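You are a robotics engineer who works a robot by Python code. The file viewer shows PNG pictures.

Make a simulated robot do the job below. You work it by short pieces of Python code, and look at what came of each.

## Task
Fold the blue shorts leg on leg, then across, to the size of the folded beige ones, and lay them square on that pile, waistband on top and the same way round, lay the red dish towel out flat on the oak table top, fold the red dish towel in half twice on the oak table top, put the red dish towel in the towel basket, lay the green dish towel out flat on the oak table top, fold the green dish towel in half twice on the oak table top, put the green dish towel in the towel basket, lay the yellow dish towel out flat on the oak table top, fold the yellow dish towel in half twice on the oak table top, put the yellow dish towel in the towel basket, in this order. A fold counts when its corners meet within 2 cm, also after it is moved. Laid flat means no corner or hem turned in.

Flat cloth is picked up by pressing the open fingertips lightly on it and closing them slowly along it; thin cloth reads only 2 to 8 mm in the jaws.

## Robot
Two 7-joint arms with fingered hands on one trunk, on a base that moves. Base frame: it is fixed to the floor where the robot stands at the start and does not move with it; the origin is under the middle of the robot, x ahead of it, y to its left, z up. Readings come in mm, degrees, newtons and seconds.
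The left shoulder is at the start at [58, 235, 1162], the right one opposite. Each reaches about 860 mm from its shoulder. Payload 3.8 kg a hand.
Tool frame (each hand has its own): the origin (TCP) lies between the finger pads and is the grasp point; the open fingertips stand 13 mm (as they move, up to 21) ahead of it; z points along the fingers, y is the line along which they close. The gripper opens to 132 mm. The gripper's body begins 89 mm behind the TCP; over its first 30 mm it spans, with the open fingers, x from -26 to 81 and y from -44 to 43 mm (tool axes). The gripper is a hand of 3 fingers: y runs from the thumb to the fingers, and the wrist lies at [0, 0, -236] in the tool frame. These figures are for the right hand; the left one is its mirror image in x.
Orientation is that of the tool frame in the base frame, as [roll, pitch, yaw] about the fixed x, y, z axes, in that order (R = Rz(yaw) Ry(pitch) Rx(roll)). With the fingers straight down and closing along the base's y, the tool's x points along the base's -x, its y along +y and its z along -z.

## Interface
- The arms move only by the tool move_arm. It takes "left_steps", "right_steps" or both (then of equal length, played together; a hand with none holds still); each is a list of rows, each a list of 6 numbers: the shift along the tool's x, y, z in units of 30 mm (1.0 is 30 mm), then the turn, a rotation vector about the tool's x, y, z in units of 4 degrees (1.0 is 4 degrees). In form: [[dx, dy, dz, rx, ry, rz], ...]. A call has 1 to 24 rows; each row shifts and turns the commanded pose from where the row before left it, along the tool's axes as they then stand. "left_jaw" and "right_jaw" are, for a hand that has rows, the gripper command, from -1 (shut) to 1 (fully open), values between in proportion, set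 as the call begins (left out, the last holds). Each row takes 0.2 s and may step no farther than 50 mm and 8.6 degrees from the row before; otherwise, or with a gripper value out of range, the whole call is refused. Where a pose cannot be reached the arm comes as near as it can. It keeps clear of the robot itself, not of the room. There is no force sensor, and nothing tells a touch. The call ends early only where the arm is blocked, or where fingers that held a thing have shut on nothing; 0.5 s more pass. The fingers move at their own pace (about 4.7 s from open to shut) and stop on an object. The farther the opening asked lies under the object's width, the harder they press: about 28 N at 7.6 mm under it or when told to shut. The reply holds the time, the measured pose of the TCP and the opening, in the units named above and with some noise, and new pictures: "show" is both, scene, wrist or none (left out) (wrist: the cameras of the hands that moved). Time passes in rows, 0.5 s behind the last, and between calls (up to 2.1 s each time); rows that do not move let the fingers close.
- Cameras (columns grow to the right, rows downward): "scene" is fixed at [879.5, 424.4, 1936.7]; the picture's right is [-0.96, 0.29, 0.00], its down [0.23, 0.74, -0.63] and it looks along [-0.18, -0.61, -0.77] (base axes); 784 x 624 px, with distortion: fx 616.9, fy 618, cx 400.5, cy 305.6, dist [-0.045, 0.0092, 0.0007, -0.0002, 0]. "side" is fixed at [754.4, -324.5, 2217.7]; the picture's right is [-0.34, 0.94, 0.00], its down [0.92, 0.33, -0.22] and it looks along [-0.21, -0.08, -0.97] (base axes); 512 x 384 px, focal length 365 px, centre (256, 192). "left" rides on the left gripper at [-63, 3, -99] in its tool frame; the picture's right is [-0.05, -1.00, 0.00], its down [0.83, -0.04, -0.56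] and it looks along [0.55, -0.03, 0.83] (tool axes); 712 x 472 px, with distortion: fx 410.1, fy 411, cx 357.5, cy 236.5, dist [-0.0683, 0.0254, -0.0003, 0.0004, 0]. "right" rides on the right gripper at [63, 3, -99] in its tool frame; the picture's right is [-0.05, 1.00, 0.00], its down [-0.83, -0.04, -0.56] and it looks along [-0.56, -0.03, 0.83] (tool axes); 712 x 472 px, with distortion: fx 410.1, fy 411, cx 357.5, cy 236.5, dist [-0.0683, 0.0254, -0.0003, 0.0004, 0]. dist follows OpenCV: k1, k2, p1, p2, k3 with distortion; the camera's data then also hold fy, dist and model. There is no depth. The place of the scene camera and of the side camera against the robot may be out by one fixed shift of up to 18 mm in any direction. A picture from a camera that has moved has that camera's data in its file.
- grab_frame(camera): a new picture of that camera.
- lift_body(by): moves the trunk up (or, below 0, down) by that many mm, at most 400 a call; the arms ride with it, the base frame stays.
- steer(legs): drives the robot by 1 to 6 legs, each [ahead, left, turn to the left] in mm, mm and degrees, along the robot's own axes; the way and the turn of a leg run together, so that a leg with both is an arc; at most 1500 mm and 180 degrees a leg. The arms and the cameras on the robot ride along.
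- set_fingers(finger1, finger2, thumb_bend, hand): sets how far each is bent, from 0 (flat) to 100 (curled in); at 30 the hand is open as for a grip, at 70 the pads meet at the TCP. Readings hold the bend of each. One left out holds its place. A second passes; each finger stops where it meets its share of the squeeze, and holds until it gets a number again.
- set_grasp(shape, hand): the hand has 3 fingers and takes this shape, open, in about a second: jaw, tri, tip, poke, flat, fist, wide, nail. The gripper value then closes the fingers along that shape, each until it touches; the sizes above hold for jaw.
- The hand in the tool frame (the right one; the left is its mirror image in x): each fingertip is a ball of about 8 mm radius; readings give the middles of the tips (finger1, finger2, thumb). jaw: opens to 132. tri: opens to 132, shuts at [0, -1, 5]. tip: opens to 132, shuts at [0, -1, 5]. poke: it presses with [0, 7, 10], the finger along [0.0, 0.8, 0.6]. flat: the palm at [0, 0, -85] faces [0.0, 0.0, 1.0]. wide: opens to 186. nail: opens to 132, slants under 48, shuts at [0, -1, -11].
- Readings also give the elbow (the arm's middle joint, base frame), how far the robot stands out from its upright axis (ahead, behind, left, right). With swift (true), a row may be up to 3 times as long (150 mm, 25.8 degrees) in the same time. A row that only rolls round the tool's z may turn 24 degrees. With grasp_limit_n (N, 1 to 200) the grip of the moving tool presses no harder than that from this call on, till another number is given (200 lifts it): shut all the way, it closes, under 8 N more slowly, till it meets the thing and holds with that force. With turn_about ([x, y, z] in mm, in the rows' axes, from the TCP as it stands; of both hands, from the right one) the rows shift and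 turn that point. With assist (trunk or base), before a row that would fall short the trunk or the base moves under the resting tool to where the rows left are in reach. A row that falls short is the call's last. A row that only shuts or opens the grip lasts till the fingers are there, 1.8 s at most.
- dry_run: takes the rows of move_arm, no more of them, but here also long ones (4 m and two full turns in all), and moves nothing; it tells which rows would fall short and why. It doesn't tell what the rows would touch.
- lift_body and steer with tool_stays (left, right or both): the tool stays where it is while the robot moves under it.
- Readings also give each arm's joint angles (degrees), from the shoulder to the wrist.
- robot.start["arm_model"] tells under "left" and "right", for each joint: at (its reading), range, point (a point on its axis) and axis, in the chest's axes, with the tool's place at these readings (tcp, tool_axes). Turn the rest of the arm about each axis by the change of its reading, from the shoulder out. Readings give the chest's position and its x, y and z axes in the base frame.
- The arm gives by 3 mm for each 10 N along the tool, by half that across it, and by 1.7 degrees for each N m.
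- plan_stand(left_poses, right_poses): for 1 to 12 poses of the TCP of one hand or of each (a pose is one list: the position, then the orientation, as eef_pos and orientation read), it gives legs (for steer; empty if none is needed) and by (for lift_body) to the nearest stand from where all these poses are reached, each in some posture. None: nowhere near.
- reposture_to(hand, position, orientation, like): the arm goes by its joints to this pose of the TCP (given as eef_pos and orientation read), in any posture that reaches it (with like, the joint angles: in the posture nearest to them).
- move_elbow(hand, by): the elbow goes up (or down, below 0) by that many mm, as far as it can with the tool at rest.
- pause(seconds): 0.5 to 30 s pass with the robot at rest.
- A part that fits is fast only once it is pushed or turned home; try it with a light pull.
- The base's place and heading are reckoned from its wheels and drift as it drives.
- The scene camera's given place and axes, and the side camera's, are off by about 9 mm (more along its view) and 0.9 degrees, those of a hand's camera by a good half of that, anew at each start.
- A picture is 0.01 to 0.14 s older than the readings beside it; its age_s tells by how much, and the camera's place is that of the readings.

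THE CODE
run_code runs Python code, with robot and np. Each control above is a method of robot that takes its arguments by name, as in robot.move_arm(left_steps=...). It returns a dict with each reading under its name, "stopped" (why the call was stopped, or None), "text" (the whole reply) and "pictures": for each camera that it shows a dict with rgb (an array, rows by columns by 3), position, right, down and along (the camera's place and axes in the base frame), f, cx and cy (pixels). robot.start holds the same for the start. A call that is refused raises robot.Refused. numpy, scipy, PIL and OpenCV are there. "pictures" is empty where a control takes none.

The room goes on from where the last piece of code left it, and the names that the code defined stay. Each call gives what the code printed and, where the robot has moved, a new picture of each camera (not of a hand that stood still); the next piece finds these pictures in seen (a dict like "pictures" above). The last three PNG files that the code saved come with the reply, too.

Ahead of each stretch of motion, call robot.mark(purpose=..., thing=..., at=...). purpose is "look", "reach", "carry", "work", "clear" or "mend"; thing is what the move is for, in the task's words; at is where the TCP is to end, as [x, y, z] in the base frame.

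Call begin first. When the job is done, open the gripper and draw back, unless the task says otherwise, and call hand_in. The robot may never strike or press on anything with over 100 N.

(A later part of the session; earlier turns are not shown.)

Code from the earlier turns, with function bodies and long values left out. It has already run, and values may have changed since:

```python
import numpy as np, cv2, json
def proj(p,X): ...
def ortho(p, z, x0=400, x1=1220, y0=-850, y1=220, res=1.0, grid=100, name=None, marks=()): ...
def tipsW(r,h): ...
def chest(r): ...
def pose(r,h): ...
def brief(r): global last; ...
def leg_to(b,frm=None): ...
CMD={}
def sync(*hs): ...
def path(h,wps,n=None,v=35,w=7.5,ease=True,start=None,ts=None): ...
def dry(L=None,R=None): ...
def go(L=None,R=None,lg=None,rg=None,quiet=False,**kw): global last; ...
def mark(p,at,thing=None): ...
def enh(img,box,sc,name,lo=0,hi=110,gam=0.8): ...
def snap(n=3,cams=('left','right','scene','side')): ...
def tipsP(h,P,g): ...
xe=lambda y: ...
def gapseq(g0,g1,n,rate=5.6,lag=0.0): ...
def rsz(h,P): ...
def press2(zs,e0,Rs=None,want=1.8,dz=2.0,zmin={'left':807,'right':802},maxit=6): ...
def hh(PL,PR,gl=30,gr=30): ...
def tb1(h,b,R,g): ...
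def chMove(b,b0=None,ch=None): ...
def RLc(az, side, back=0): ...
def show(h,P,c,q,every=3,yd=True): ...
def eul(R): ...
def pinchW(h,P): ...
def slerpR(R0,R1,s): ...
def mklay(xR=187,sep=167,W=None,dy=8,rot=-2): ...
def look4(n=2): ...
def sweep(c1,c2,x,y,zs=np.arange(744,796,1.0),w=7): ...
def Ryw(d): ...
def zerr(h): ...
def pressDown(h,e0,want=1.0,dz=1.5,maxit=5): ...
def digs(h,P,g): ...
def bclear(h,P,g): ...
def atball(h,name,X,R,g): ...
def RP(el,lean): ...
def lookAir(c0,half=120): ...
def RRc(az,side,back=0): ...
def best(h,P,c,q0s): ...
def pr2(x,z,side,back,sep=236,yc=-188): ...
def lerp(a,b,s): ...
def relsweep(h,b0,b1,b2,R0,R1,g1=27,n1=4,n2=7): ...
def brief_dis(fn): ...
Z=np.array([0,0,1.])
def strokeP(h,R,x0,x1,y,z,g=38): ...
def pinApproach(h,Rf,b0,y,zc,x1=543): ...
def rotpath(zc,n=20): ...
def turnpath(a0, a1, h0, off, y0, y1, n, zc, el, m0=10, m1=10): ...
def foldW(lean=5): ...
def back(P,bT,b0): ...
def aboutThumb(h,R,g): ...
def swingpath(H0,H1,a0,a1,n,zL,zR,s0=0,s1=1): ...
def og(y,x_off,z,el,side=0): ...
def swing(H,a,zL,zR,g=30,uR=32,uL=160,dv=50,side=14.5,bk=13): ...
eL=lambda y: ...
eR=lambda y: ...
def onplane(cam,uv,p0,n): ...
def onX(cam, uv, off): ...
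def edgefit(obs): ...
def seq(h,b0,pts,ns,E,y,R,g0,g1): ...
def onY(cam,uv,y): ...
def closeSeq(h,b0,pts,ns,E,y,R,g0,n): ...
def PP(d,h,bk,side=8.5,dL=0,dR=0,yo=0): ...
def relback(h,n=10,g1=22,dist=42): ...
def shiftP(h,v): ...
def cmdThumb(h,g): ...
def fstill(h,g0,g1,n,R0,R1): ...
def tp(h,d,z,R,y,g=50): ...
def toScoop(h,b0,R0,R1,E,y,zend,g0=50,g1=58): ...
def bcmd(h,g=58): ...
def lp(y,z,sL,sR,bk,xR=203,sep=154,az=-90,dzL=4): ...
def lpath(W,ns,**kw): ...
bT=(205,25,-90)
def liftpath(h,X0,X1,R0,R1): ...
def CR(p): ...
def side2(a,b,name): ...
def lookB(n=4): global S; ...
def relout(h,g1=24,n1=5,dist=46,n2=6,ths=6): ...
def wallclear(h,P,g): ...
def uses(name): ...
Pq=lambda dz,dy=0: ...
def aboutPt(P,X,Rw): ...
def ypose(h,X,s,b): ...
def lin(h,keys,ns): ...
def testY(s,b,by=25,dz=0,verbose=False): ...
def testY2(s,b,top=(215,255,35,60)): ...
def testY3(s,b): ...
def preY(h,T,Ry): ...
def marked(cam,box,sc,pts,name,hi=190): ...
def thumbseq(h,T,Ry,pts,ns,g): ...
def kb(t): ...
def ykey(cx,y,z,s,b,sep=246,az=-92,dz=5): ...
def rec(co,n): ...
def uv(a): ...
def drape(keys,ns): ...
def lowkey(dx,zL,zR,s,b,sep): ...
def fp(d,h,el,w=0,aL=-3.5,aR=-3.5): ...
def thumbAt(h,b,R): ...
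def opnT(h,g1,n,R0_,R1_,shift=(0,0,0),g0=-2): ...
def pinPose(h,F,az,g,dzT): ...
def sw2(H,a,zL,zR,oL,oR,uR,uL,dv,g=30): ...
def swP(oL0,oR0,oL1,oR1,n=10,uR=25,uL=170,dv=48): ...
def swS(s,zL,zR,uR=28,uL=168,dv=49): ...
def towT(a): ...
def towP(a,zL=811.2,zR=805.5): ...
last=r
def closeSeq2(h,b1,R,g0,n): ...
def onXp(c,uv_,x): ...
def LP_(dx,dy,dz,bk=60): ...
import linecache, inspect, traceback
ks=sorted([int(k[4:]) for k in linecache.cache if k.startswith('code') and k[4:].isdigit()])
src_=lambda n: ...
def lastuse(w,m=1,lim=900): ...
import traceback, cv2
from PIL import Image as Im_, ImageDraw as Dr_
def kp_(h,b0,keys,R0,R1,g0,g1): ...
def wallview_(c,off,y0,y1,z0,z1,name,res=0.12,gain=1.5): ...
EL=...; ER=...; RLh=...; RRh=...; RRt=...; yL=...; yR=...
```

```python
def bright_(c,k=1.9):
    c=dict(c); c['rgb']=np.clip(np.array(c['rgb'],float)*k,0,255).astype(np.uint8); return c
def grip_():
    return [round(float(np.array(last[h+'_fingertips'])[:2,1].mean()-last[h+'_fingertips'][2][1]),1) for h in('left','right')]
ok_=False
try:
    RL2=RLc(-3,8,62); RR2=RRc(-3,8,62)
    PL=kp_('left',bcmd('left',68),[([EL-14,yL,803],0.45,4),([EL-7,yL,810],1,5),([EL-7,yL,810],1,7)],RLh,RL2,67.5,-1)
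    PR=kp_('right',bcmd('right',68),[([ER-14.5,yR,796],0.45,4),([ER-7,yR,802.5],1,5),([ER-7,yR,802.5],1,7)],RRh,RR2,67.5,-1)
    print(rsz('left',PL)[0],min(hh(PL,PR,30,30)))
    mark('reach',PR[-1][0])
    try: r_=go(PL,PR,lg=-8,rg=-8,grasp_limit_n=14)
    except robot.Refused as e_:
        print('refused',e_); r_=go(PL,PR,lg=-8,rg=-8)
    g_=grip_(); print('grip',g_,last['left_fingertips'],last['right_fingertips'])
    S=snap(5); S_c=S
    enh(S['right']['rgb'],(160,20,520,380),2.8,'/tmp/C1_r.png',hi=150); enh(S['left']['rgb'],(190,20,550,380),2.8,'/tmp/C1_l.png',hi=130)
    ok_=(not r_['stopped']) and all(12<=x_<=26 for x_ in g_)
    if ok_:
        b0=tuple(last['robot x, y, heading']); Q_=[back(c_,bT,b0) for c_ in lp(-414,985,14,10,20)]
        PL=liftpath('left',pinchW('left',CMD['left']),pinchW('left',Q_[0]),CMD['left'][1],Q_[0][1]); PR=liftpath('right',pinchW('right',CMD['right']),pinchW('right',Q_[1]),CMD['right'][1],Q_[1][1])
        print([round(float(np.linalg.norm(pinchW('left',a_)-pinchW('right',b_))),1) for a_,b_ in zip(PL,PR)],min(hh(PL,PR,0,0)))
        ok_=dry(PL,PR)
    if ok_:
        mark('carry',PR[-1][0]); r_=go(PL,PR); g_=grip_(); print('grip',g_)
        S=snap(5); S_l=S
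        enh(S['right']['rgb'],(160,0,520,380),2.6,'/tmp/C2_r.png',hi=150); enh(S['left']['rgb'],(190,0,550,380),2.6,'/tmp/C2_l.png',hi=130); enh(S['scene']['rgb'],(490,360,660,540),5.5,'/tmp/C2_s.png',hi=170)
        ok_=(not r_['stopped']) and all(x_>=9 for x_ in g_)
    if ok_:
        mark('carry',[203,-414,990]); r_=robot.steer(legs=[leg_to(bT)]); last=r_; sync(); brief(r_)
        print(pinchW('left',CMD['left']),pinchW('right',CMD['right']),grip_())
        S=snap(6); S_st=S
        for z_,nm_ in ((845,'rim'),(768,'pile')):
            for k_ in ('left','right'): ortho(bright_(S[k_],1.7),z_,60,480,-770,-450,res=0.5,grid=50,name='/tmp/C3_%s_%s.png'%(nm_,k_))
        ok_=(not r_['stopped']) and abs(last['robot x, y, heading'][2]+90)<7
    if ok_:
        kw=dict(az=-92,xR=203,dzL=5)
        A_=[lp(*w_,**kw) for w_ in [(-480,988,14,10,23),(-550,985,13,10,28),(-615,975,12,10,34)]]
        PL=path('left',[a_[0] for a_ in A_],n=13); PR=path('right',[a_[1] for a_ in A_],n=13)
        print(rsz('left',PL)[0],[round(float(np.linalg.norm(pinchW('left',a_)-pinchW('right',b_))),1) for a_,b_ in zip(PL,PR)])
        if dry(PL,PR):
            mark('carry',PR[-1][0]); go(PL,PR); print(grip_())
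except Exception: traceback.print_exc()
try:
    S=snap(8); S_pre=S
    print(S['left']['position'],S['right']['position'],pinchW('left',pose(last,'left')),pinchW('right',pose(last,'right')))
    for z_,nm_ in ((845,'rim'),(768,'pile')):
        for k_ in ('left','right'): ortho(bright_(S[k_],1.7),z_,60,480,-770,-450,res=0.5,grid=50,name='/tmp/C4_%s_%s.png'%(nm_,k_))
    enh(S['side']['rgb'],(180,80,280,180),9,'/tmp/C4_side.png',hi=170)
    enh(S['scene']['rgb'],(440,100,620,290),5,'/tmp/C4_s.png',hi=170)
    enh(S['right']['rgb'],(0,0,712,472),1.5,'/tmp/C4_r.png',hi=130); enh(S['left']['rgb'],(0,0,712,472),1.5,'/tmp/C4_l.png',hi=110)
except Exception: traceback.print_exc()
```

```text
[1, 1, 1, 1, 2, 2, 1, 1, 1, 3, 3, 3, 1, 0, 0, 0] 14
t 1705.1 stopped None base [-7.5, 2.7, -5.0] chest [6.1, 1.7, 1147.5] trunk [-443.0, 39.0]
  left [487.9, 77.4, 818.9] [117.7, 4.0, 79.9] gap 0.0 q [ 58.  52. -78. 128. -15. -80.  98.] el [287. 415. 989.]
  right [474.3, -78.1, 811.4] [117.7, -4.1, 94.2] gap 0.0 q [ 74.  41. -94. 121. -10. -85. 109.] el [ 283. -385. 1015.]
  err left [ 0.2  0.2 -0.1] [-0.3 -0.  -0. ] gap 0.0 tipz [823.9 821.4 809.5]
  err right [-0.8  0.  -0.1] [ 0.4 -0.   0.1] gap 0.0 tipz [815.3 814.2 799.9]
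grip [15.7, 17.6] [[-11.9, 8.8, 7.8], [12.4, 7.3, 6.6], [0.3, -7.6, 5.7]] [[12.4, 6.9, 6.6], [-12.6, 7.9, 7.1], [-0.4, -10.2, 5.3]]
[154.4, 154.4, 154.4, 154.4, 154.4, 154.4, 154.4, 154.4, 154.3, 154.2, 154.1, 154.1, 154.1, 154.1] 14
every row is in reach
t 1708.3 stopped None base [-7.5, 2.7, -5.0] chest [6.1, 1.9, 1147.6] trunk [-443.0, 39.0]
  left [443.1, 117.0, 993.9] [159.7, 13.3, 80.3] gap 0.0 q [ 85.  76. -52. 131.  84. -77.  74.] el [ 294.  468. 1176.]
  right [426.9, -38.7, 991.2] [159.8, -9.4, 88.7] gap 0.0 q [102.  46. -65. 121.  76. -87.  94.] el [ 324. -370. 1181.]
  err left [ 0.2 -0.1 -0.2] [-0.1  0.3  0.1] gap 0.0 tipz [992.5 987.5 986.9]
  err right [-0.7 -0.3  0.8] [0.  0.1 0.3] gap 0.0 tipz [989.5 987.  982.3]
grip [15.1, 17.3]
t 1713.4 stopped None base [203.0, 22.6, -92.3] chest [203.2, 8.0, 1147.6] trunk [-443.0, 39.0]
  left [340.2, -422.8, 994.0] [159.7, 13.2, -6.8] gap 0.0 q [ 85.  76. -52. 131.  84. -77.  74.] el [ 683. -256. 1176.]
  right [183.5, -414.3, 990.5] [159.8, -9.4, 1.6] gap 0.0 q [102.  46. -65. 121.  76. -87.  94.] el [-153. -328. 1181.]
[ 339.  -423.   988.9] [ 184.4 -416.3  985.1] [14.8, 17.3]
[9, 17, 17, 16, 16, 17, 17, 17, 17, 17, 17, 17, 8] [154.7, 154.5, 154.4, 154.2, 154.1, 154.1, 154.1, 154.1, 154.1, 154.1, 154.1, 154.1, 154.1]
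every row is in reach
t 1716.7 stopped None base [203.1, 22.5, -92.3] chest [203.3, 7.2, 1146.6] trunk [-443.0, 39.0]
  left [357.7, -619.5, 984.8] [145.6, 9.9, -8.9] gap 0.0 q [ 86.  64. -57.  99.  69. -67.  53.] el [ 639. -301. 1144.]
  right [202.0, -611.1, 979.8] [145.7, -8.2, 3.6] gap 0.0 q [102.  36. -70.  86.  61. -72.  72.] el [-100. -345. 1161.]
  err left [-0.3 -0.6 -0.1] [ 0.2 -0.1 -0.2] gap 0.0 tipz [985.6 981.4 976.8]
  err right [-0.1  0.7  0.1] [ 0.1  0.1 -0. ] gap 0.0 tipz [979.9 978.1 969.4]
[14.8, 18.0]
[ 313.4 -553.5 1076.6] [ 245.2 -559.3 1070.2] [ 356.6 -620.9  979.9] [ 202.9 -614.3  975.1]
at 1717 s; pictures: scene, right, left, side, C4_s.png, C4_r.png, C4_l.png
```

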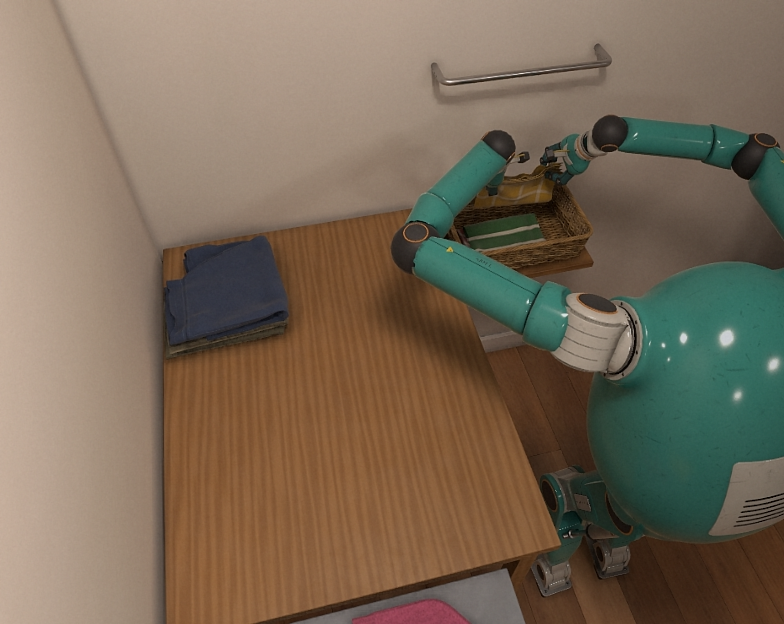

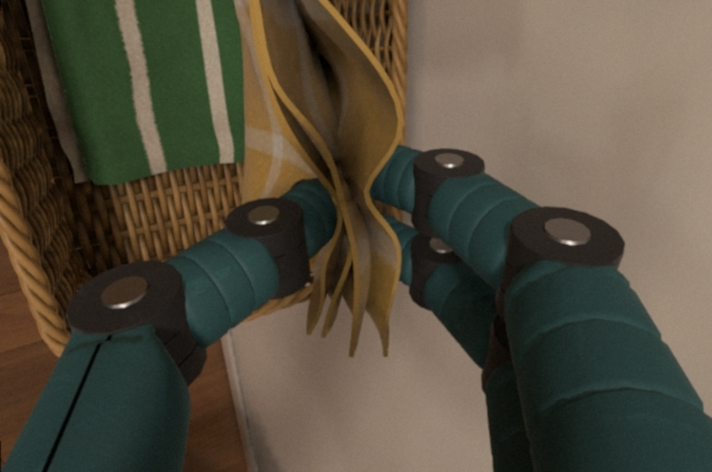

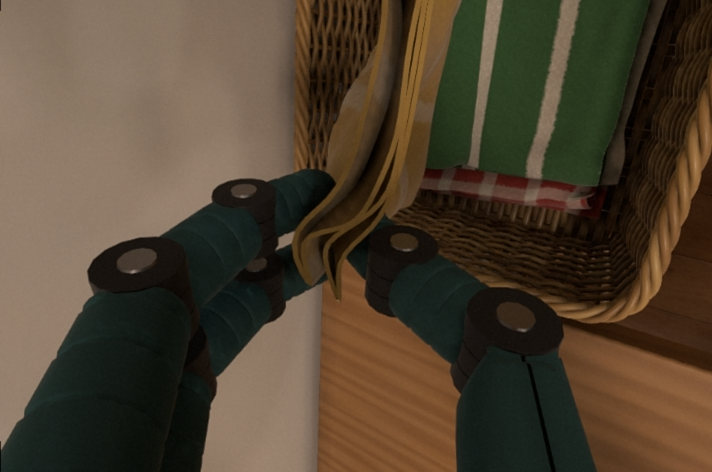

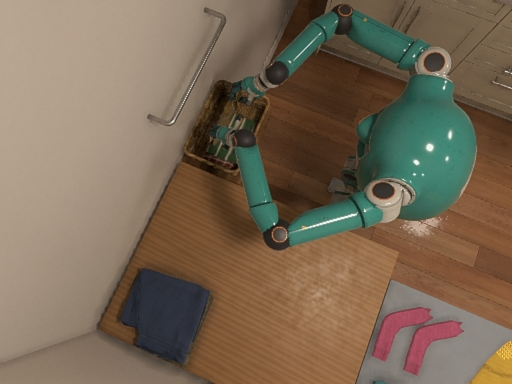

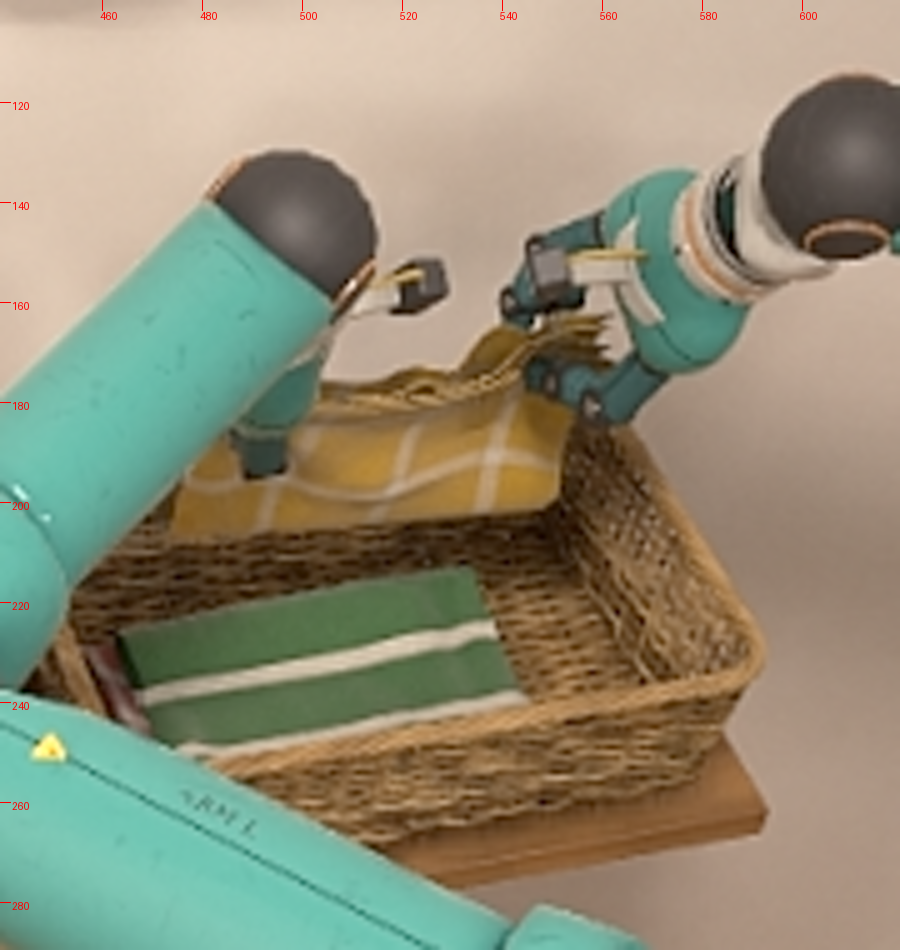

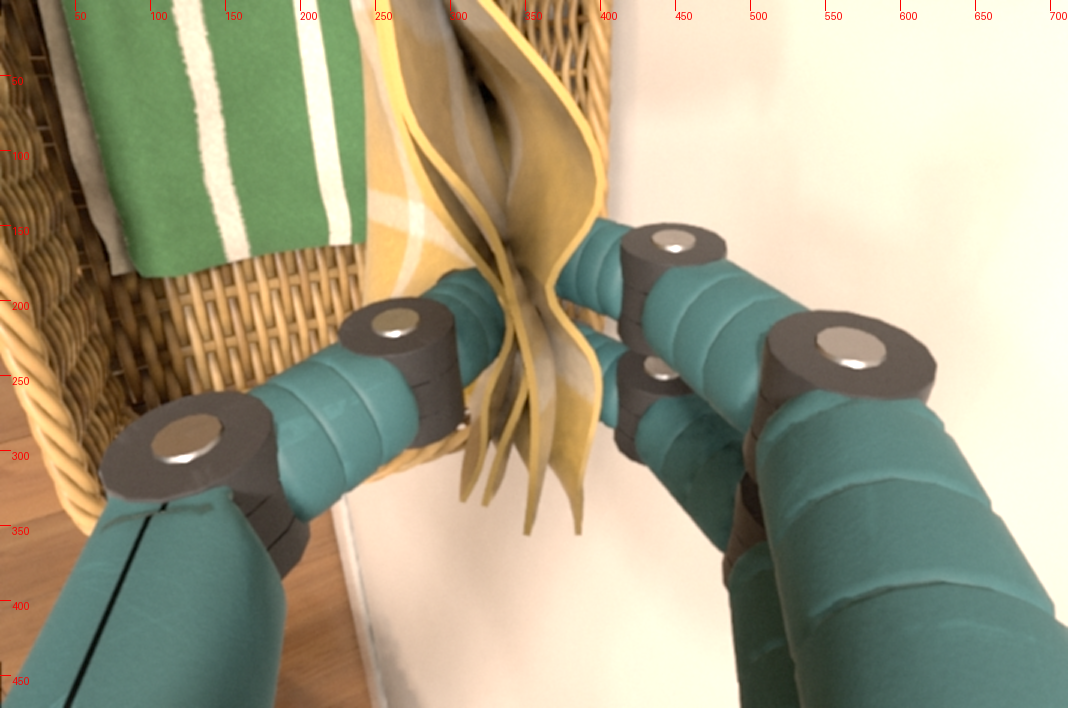

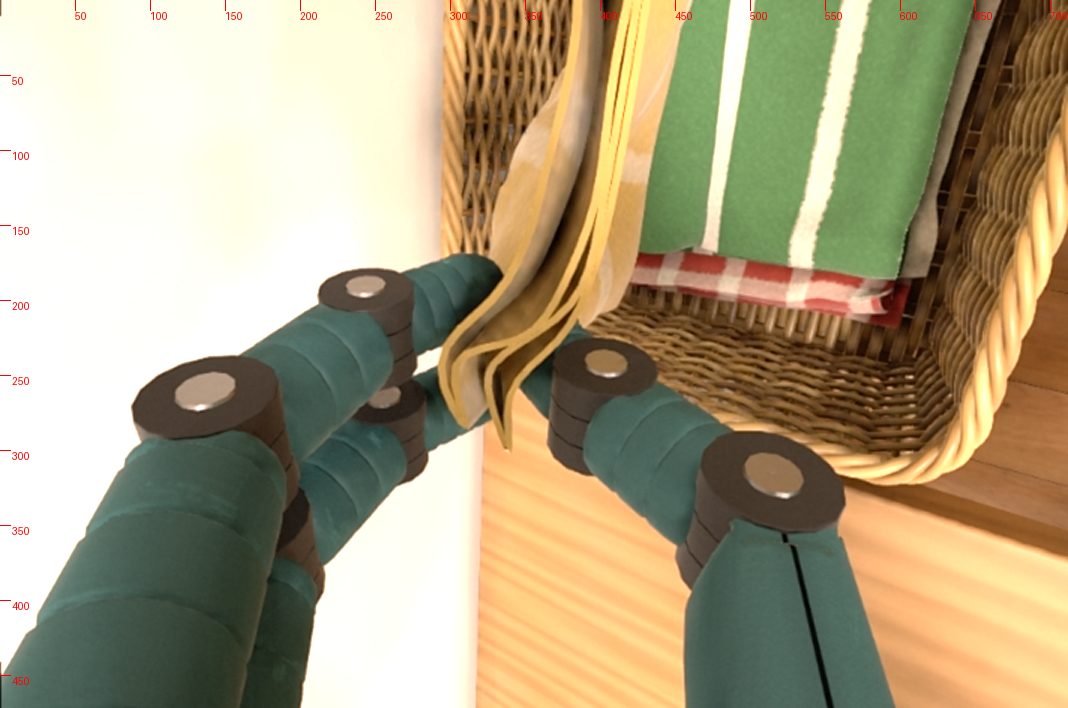

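View /tmp/C4_pile_left.png

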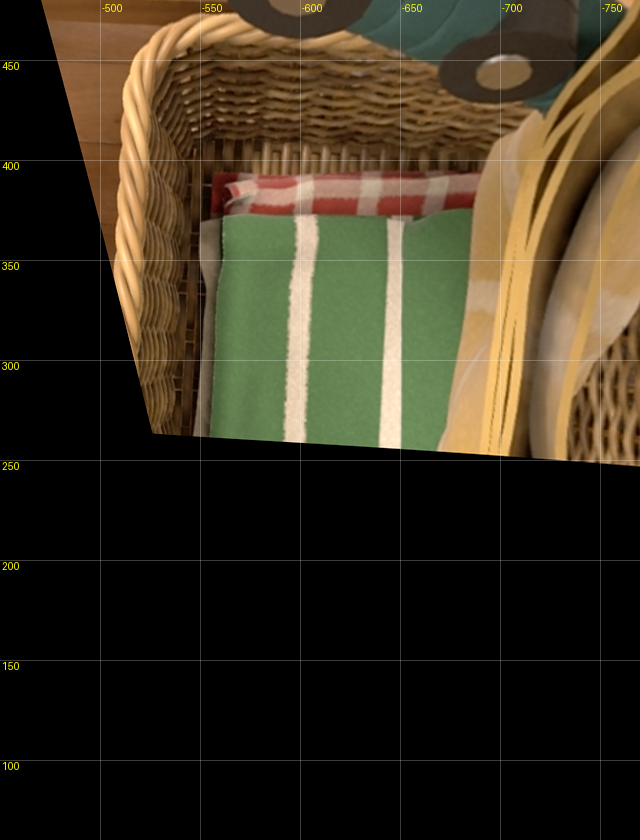

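View /tmp/C4_pile_right.png

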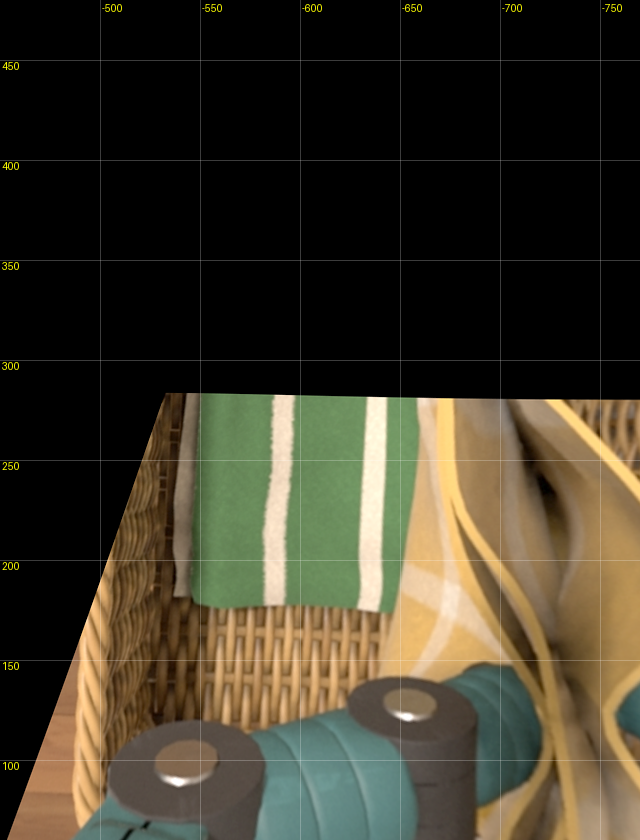

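View /tmp/C4_rim_left.png

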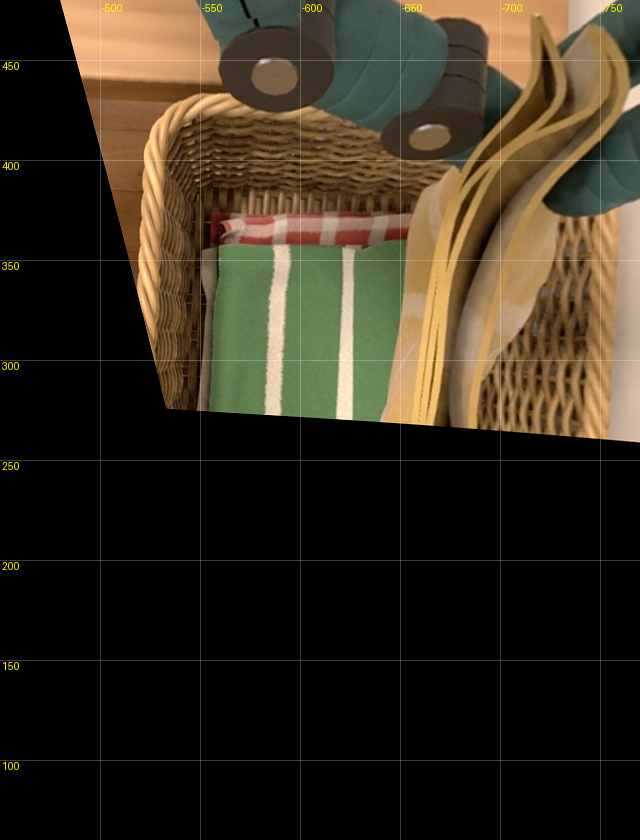

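View /tmp/C4_rim_right.png

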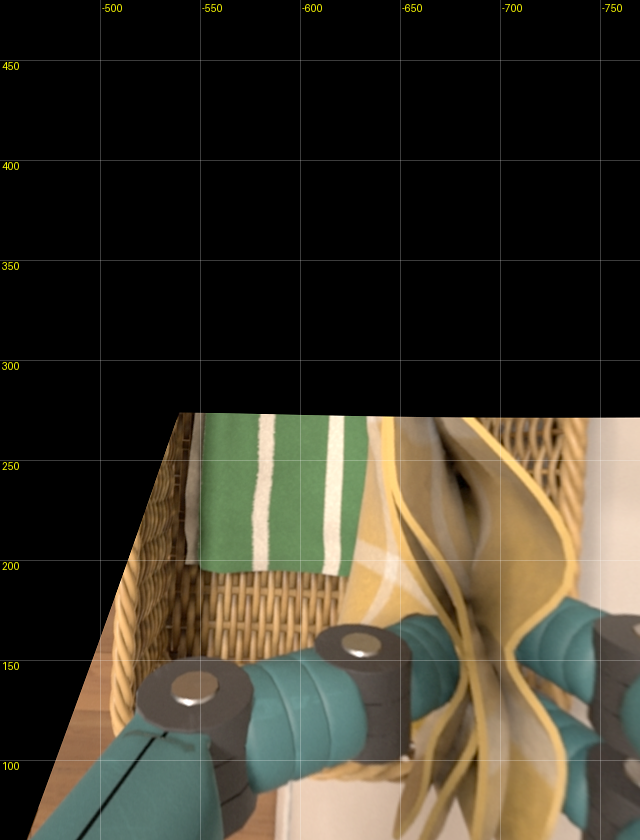

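View /tmp/C3_pile_left.png

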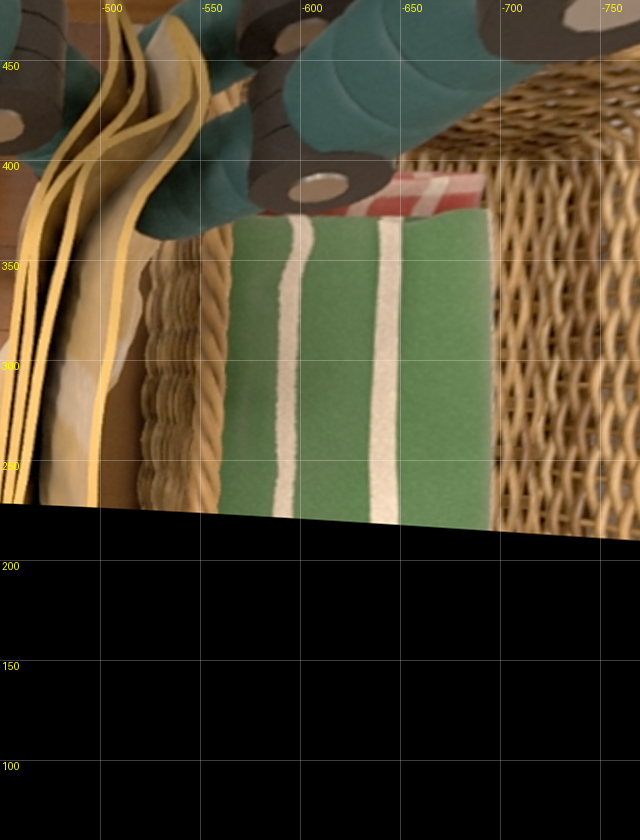

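View /tmp/C3_pile_right.png

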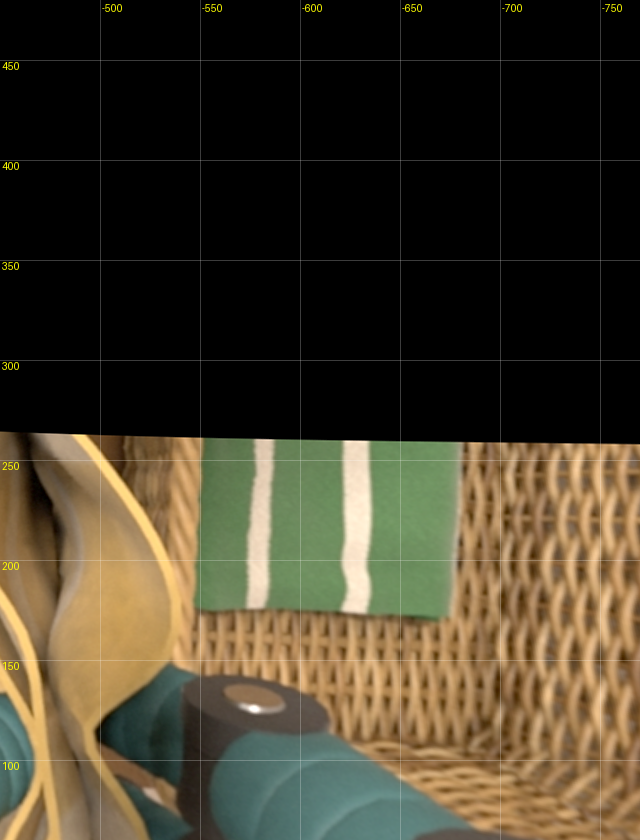

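View /tmp/C3_rim_right.png

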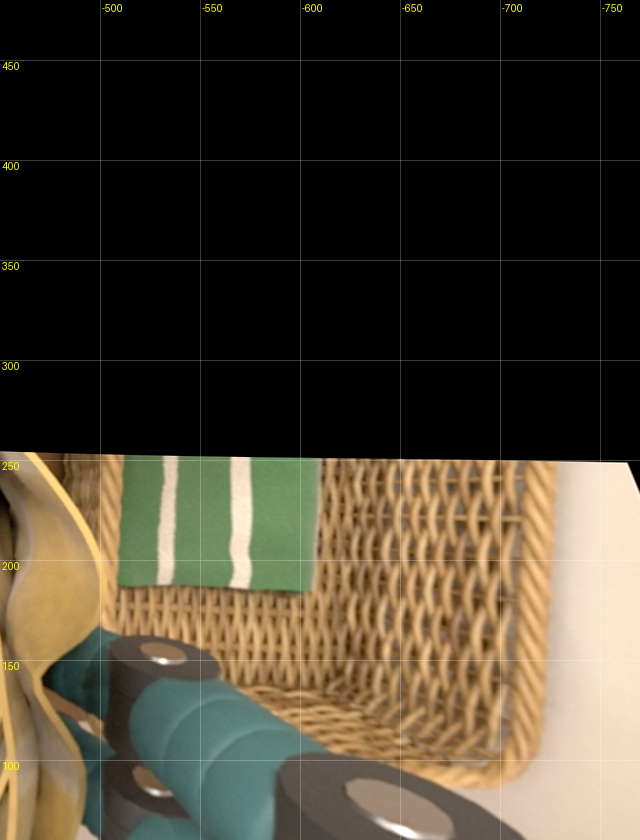

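View /tmp/C3_rim_left.png

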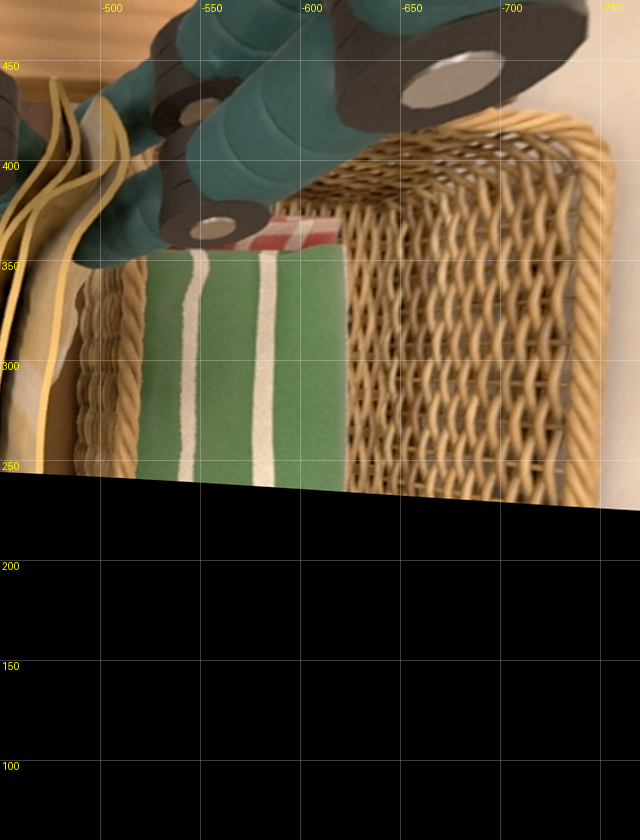

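View /tmp/C2_s.png

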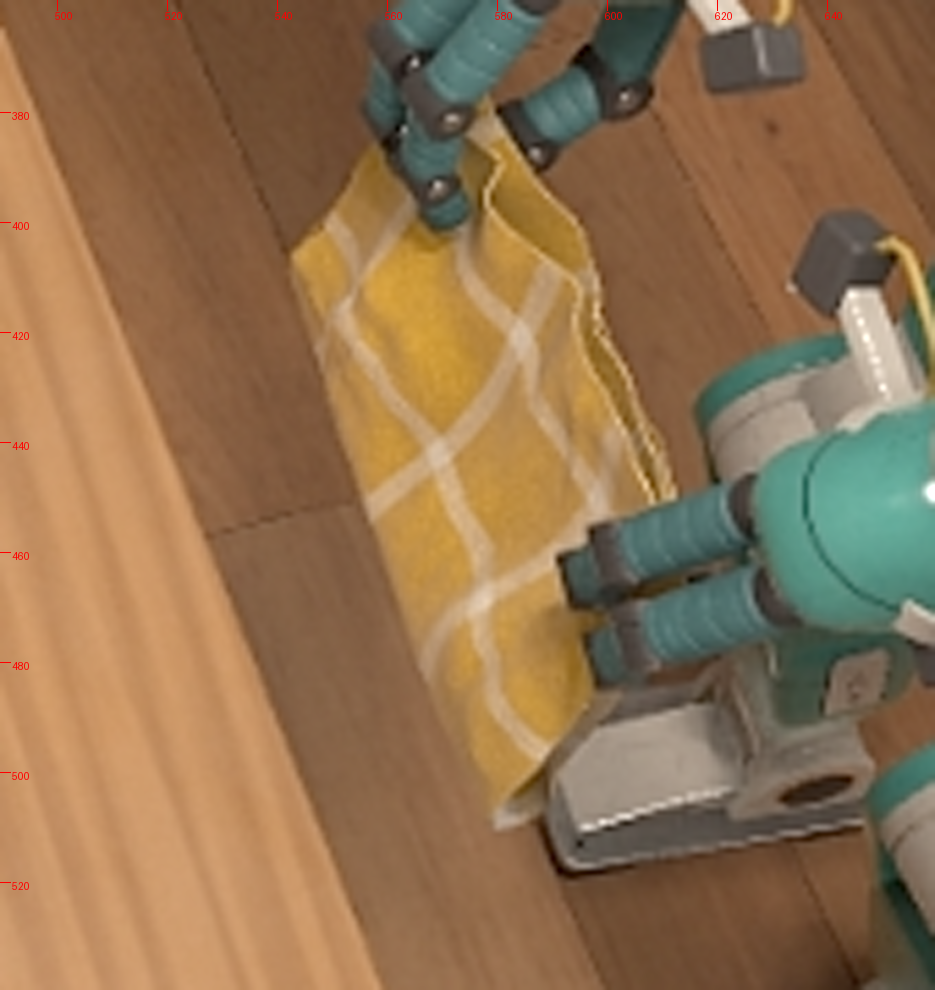

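```python
def lq_(w): return lp(w[0],w[1],w[2],w[3],w[4],az=w[5],xR=203,dzL=5)
def lqpath_(W,ns):
    out=[]
    for a,b,n in zip(W[:-1],W[1:],ns):
        a=np.array(a,float);b=np.array(b,float)
        for i in range(1,n+1): out.append(lq_(a+(b-a)*i/n))
    return [o[0] for o in out],[o[1] for o in out]
def wc2_(h,P,g): return wallclear(h,(P[0]+np.array([0,7.0 if h=='left' else 4.5,0]),P[1]),g)[0]
def pics_(tag,z=772):
    global S
    S=snap(8)
    for k_ in ('left','right'): ortho(bright_(S[k_],2.0),z,*((270,420) if k_=='left' else (140,290)),-730,-510,res=0.22,grid=20,name='/tmp/%s_o_%s.png'%(tag,k_))
    enh(S['side']['rgb'],(180,80,280,180),9,'/tmp/%s_side.png'%tag,hi=170)
    enh(S['scene']['rgb'],(440,150,610,290),6,'/tmp/%s_s.png'%tag,hi=170)
    enh(S['right']['rgb'],(0,0,712,472),1.5,'/tmp/%s_r.png'%tag,hi=120); enh(S['left']['rgb'],(0,0,712,472),1.5,'/tmp/%s_l.png'%tag,hi=100)
    print(tag,'cams',S['left']['position'],S['right']['position'])
try:
    W1_=[(-615,975,12,10,34,-92),(-640,968,11.5,10,34,-91.5),(-668,945,11,10,34,-91),(-683,908,10.5,10,34,-91),(-684,880,10,10,34.5,-91),(-684,866,10,10,35,-91)]
    PL,PR=lqpath_(W1_,[2,3,3,3,3])
    W2_=[W1_[-1],(-658,857,10,10,38,-92),(-636,846,9.5,9.5,40,-93),(-620,832,9,9,39,-94),(-613,821,8.5,8.5,37,-94),(-611,811,8.5,8.5,35,-94)]
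    PL2,PR2=lqpath_(W2_,[3,3,3,2,2])
    print(min(hh(PL+PL2,PR+PR2,0,0)),[wc2_('left',p_,8) for p_ in PL2[-6:]],[wc2_('right',p_,8) for p_ in PR2[-6:]])
    show('right',PR+PR2,chest(last),last['right_joint angles'],9,yd=False); show('left',PL+PL2,chest(last),last['left_joint angles'],9,yd=False)
    if dry(PL,PR):
        mark('carry',PR2[-1][0]); r_=go(PL,PR,quiet=True)
        pics_('D0')
        if not r_['stopped'] and dry(PL2,PR2): go(PL2,PR2)
    print(grip_())
    PLr,PRr=relout('left'),relout('right')
    print('release clearance',[wc2_('left',p_,24) for p_ in PLr],[wc2_('right',p_,24) for p_ in PRr])
except Exception: traceback.print_exc()
try: pics_('D1')
except Exception: traceback.print_exc()
```

```text
15 [29.1, 24.3, 20.8, 17.2, 16.1, 12.7] [27.9, 22.4, 18.6, 13.9, 10.5, 7.2]
r 8 0.0 [ 97.  27. -73.  63.  60. -59.  59.] el [ -58. -349. 1118.] tcp [ 202. -680.  903.] 4 (124, 353, 171)
r 17 0.1 [ 92.  30. -77.  76.  46. -59.  75.] el [ -81. -342. 1090.] tcp [ 202. -647.  858.] 62 (197, 359, 219)
r 26 0.0 [ 89.  29. -78.  80.  43. -63.  81.] el [ -83. -337. 1069.] tcp [ 202. -608.  816.] 115 (240, 364, 249)
l 8 0.0 [ 84.  53. -61.  80.  64. -59.  46.] el [ 595. -326. 1105.] tcp [ 358. -685.  909.] -3 (127, 410, 177)
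l 17 0.1 [ 76.  56. -63.  90.  51. -53.  56.] el [ 618. -305. 1079.] tcp [ 358. -655.  863.] 52 (194, 432, 221)
l 26 0.1 [ 73.  56. -64.  94.  50. -54.  58.] el [ 625. -296. 1064.] tcp [ 357. -620.  821.] 100 (232, 441, 243)
every row is in reach
  err left [ 0.2 -0.5 -0.3] [ 0.1  0.  -0.2] gap 0.0 tipz [876.2 872.7 867.5]
  err right [-1.  -0.2  0. ] [ 0.1 -0.  -0.2] gap 0.0 tipz [871.  869.2 860.2]
D0 cams [ 308.7 -619.8  964.6] [ 243.4 -626.5  960.2]
every row is in reach
t 1723.0 stopped None base [203.1, 22.5, -92.3] chest [203.3, 8.1, 1148.1] trunk [-443.0, 39.0]
  left [357.6, -619.8, 819.7] [144.8, 7.0, -9.1] gap 0.0 q [ 72.  56. -63.  93.  50. -54.  57.] el [ 624. -295. 1062.]
  right [202.2, -607.9, 816.0] [144.5, -7.1, 0.9] gap 0.0 q [ 89.  29. -79.  80.  43. -62.  82.] el [ -83. -336. 1071.]
  err left [ 0.1  0.4 -1.2] [ 0.1  0.  -0.2] gap 0.0 tipz [820.  817.  811.6]
  err right [-0.2 -0.2  0.3] [-0.2 -0.1 -0. ] gap 0.0 tipz [816.1 814.8 805.5]
[14.8, 18.0]
release clearance [12.1, 12.1, 14.1, 16.5, 18.5, 15.8, 12.3, 9.0, 8.9, 12.5, 19.0] [7.2, 7.2, 9.4, 11.9, 14.1, 13.7, 10.2, 6.2, 4.2, 7.0, 13.6]
D1 cams [ 308.9 -552.2  907.7] [ 249.5 -556.   904.2]
at 1723 s; pictures: scene, right, left, side, D1_s.png, D1_r.png, D1_l.png
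```

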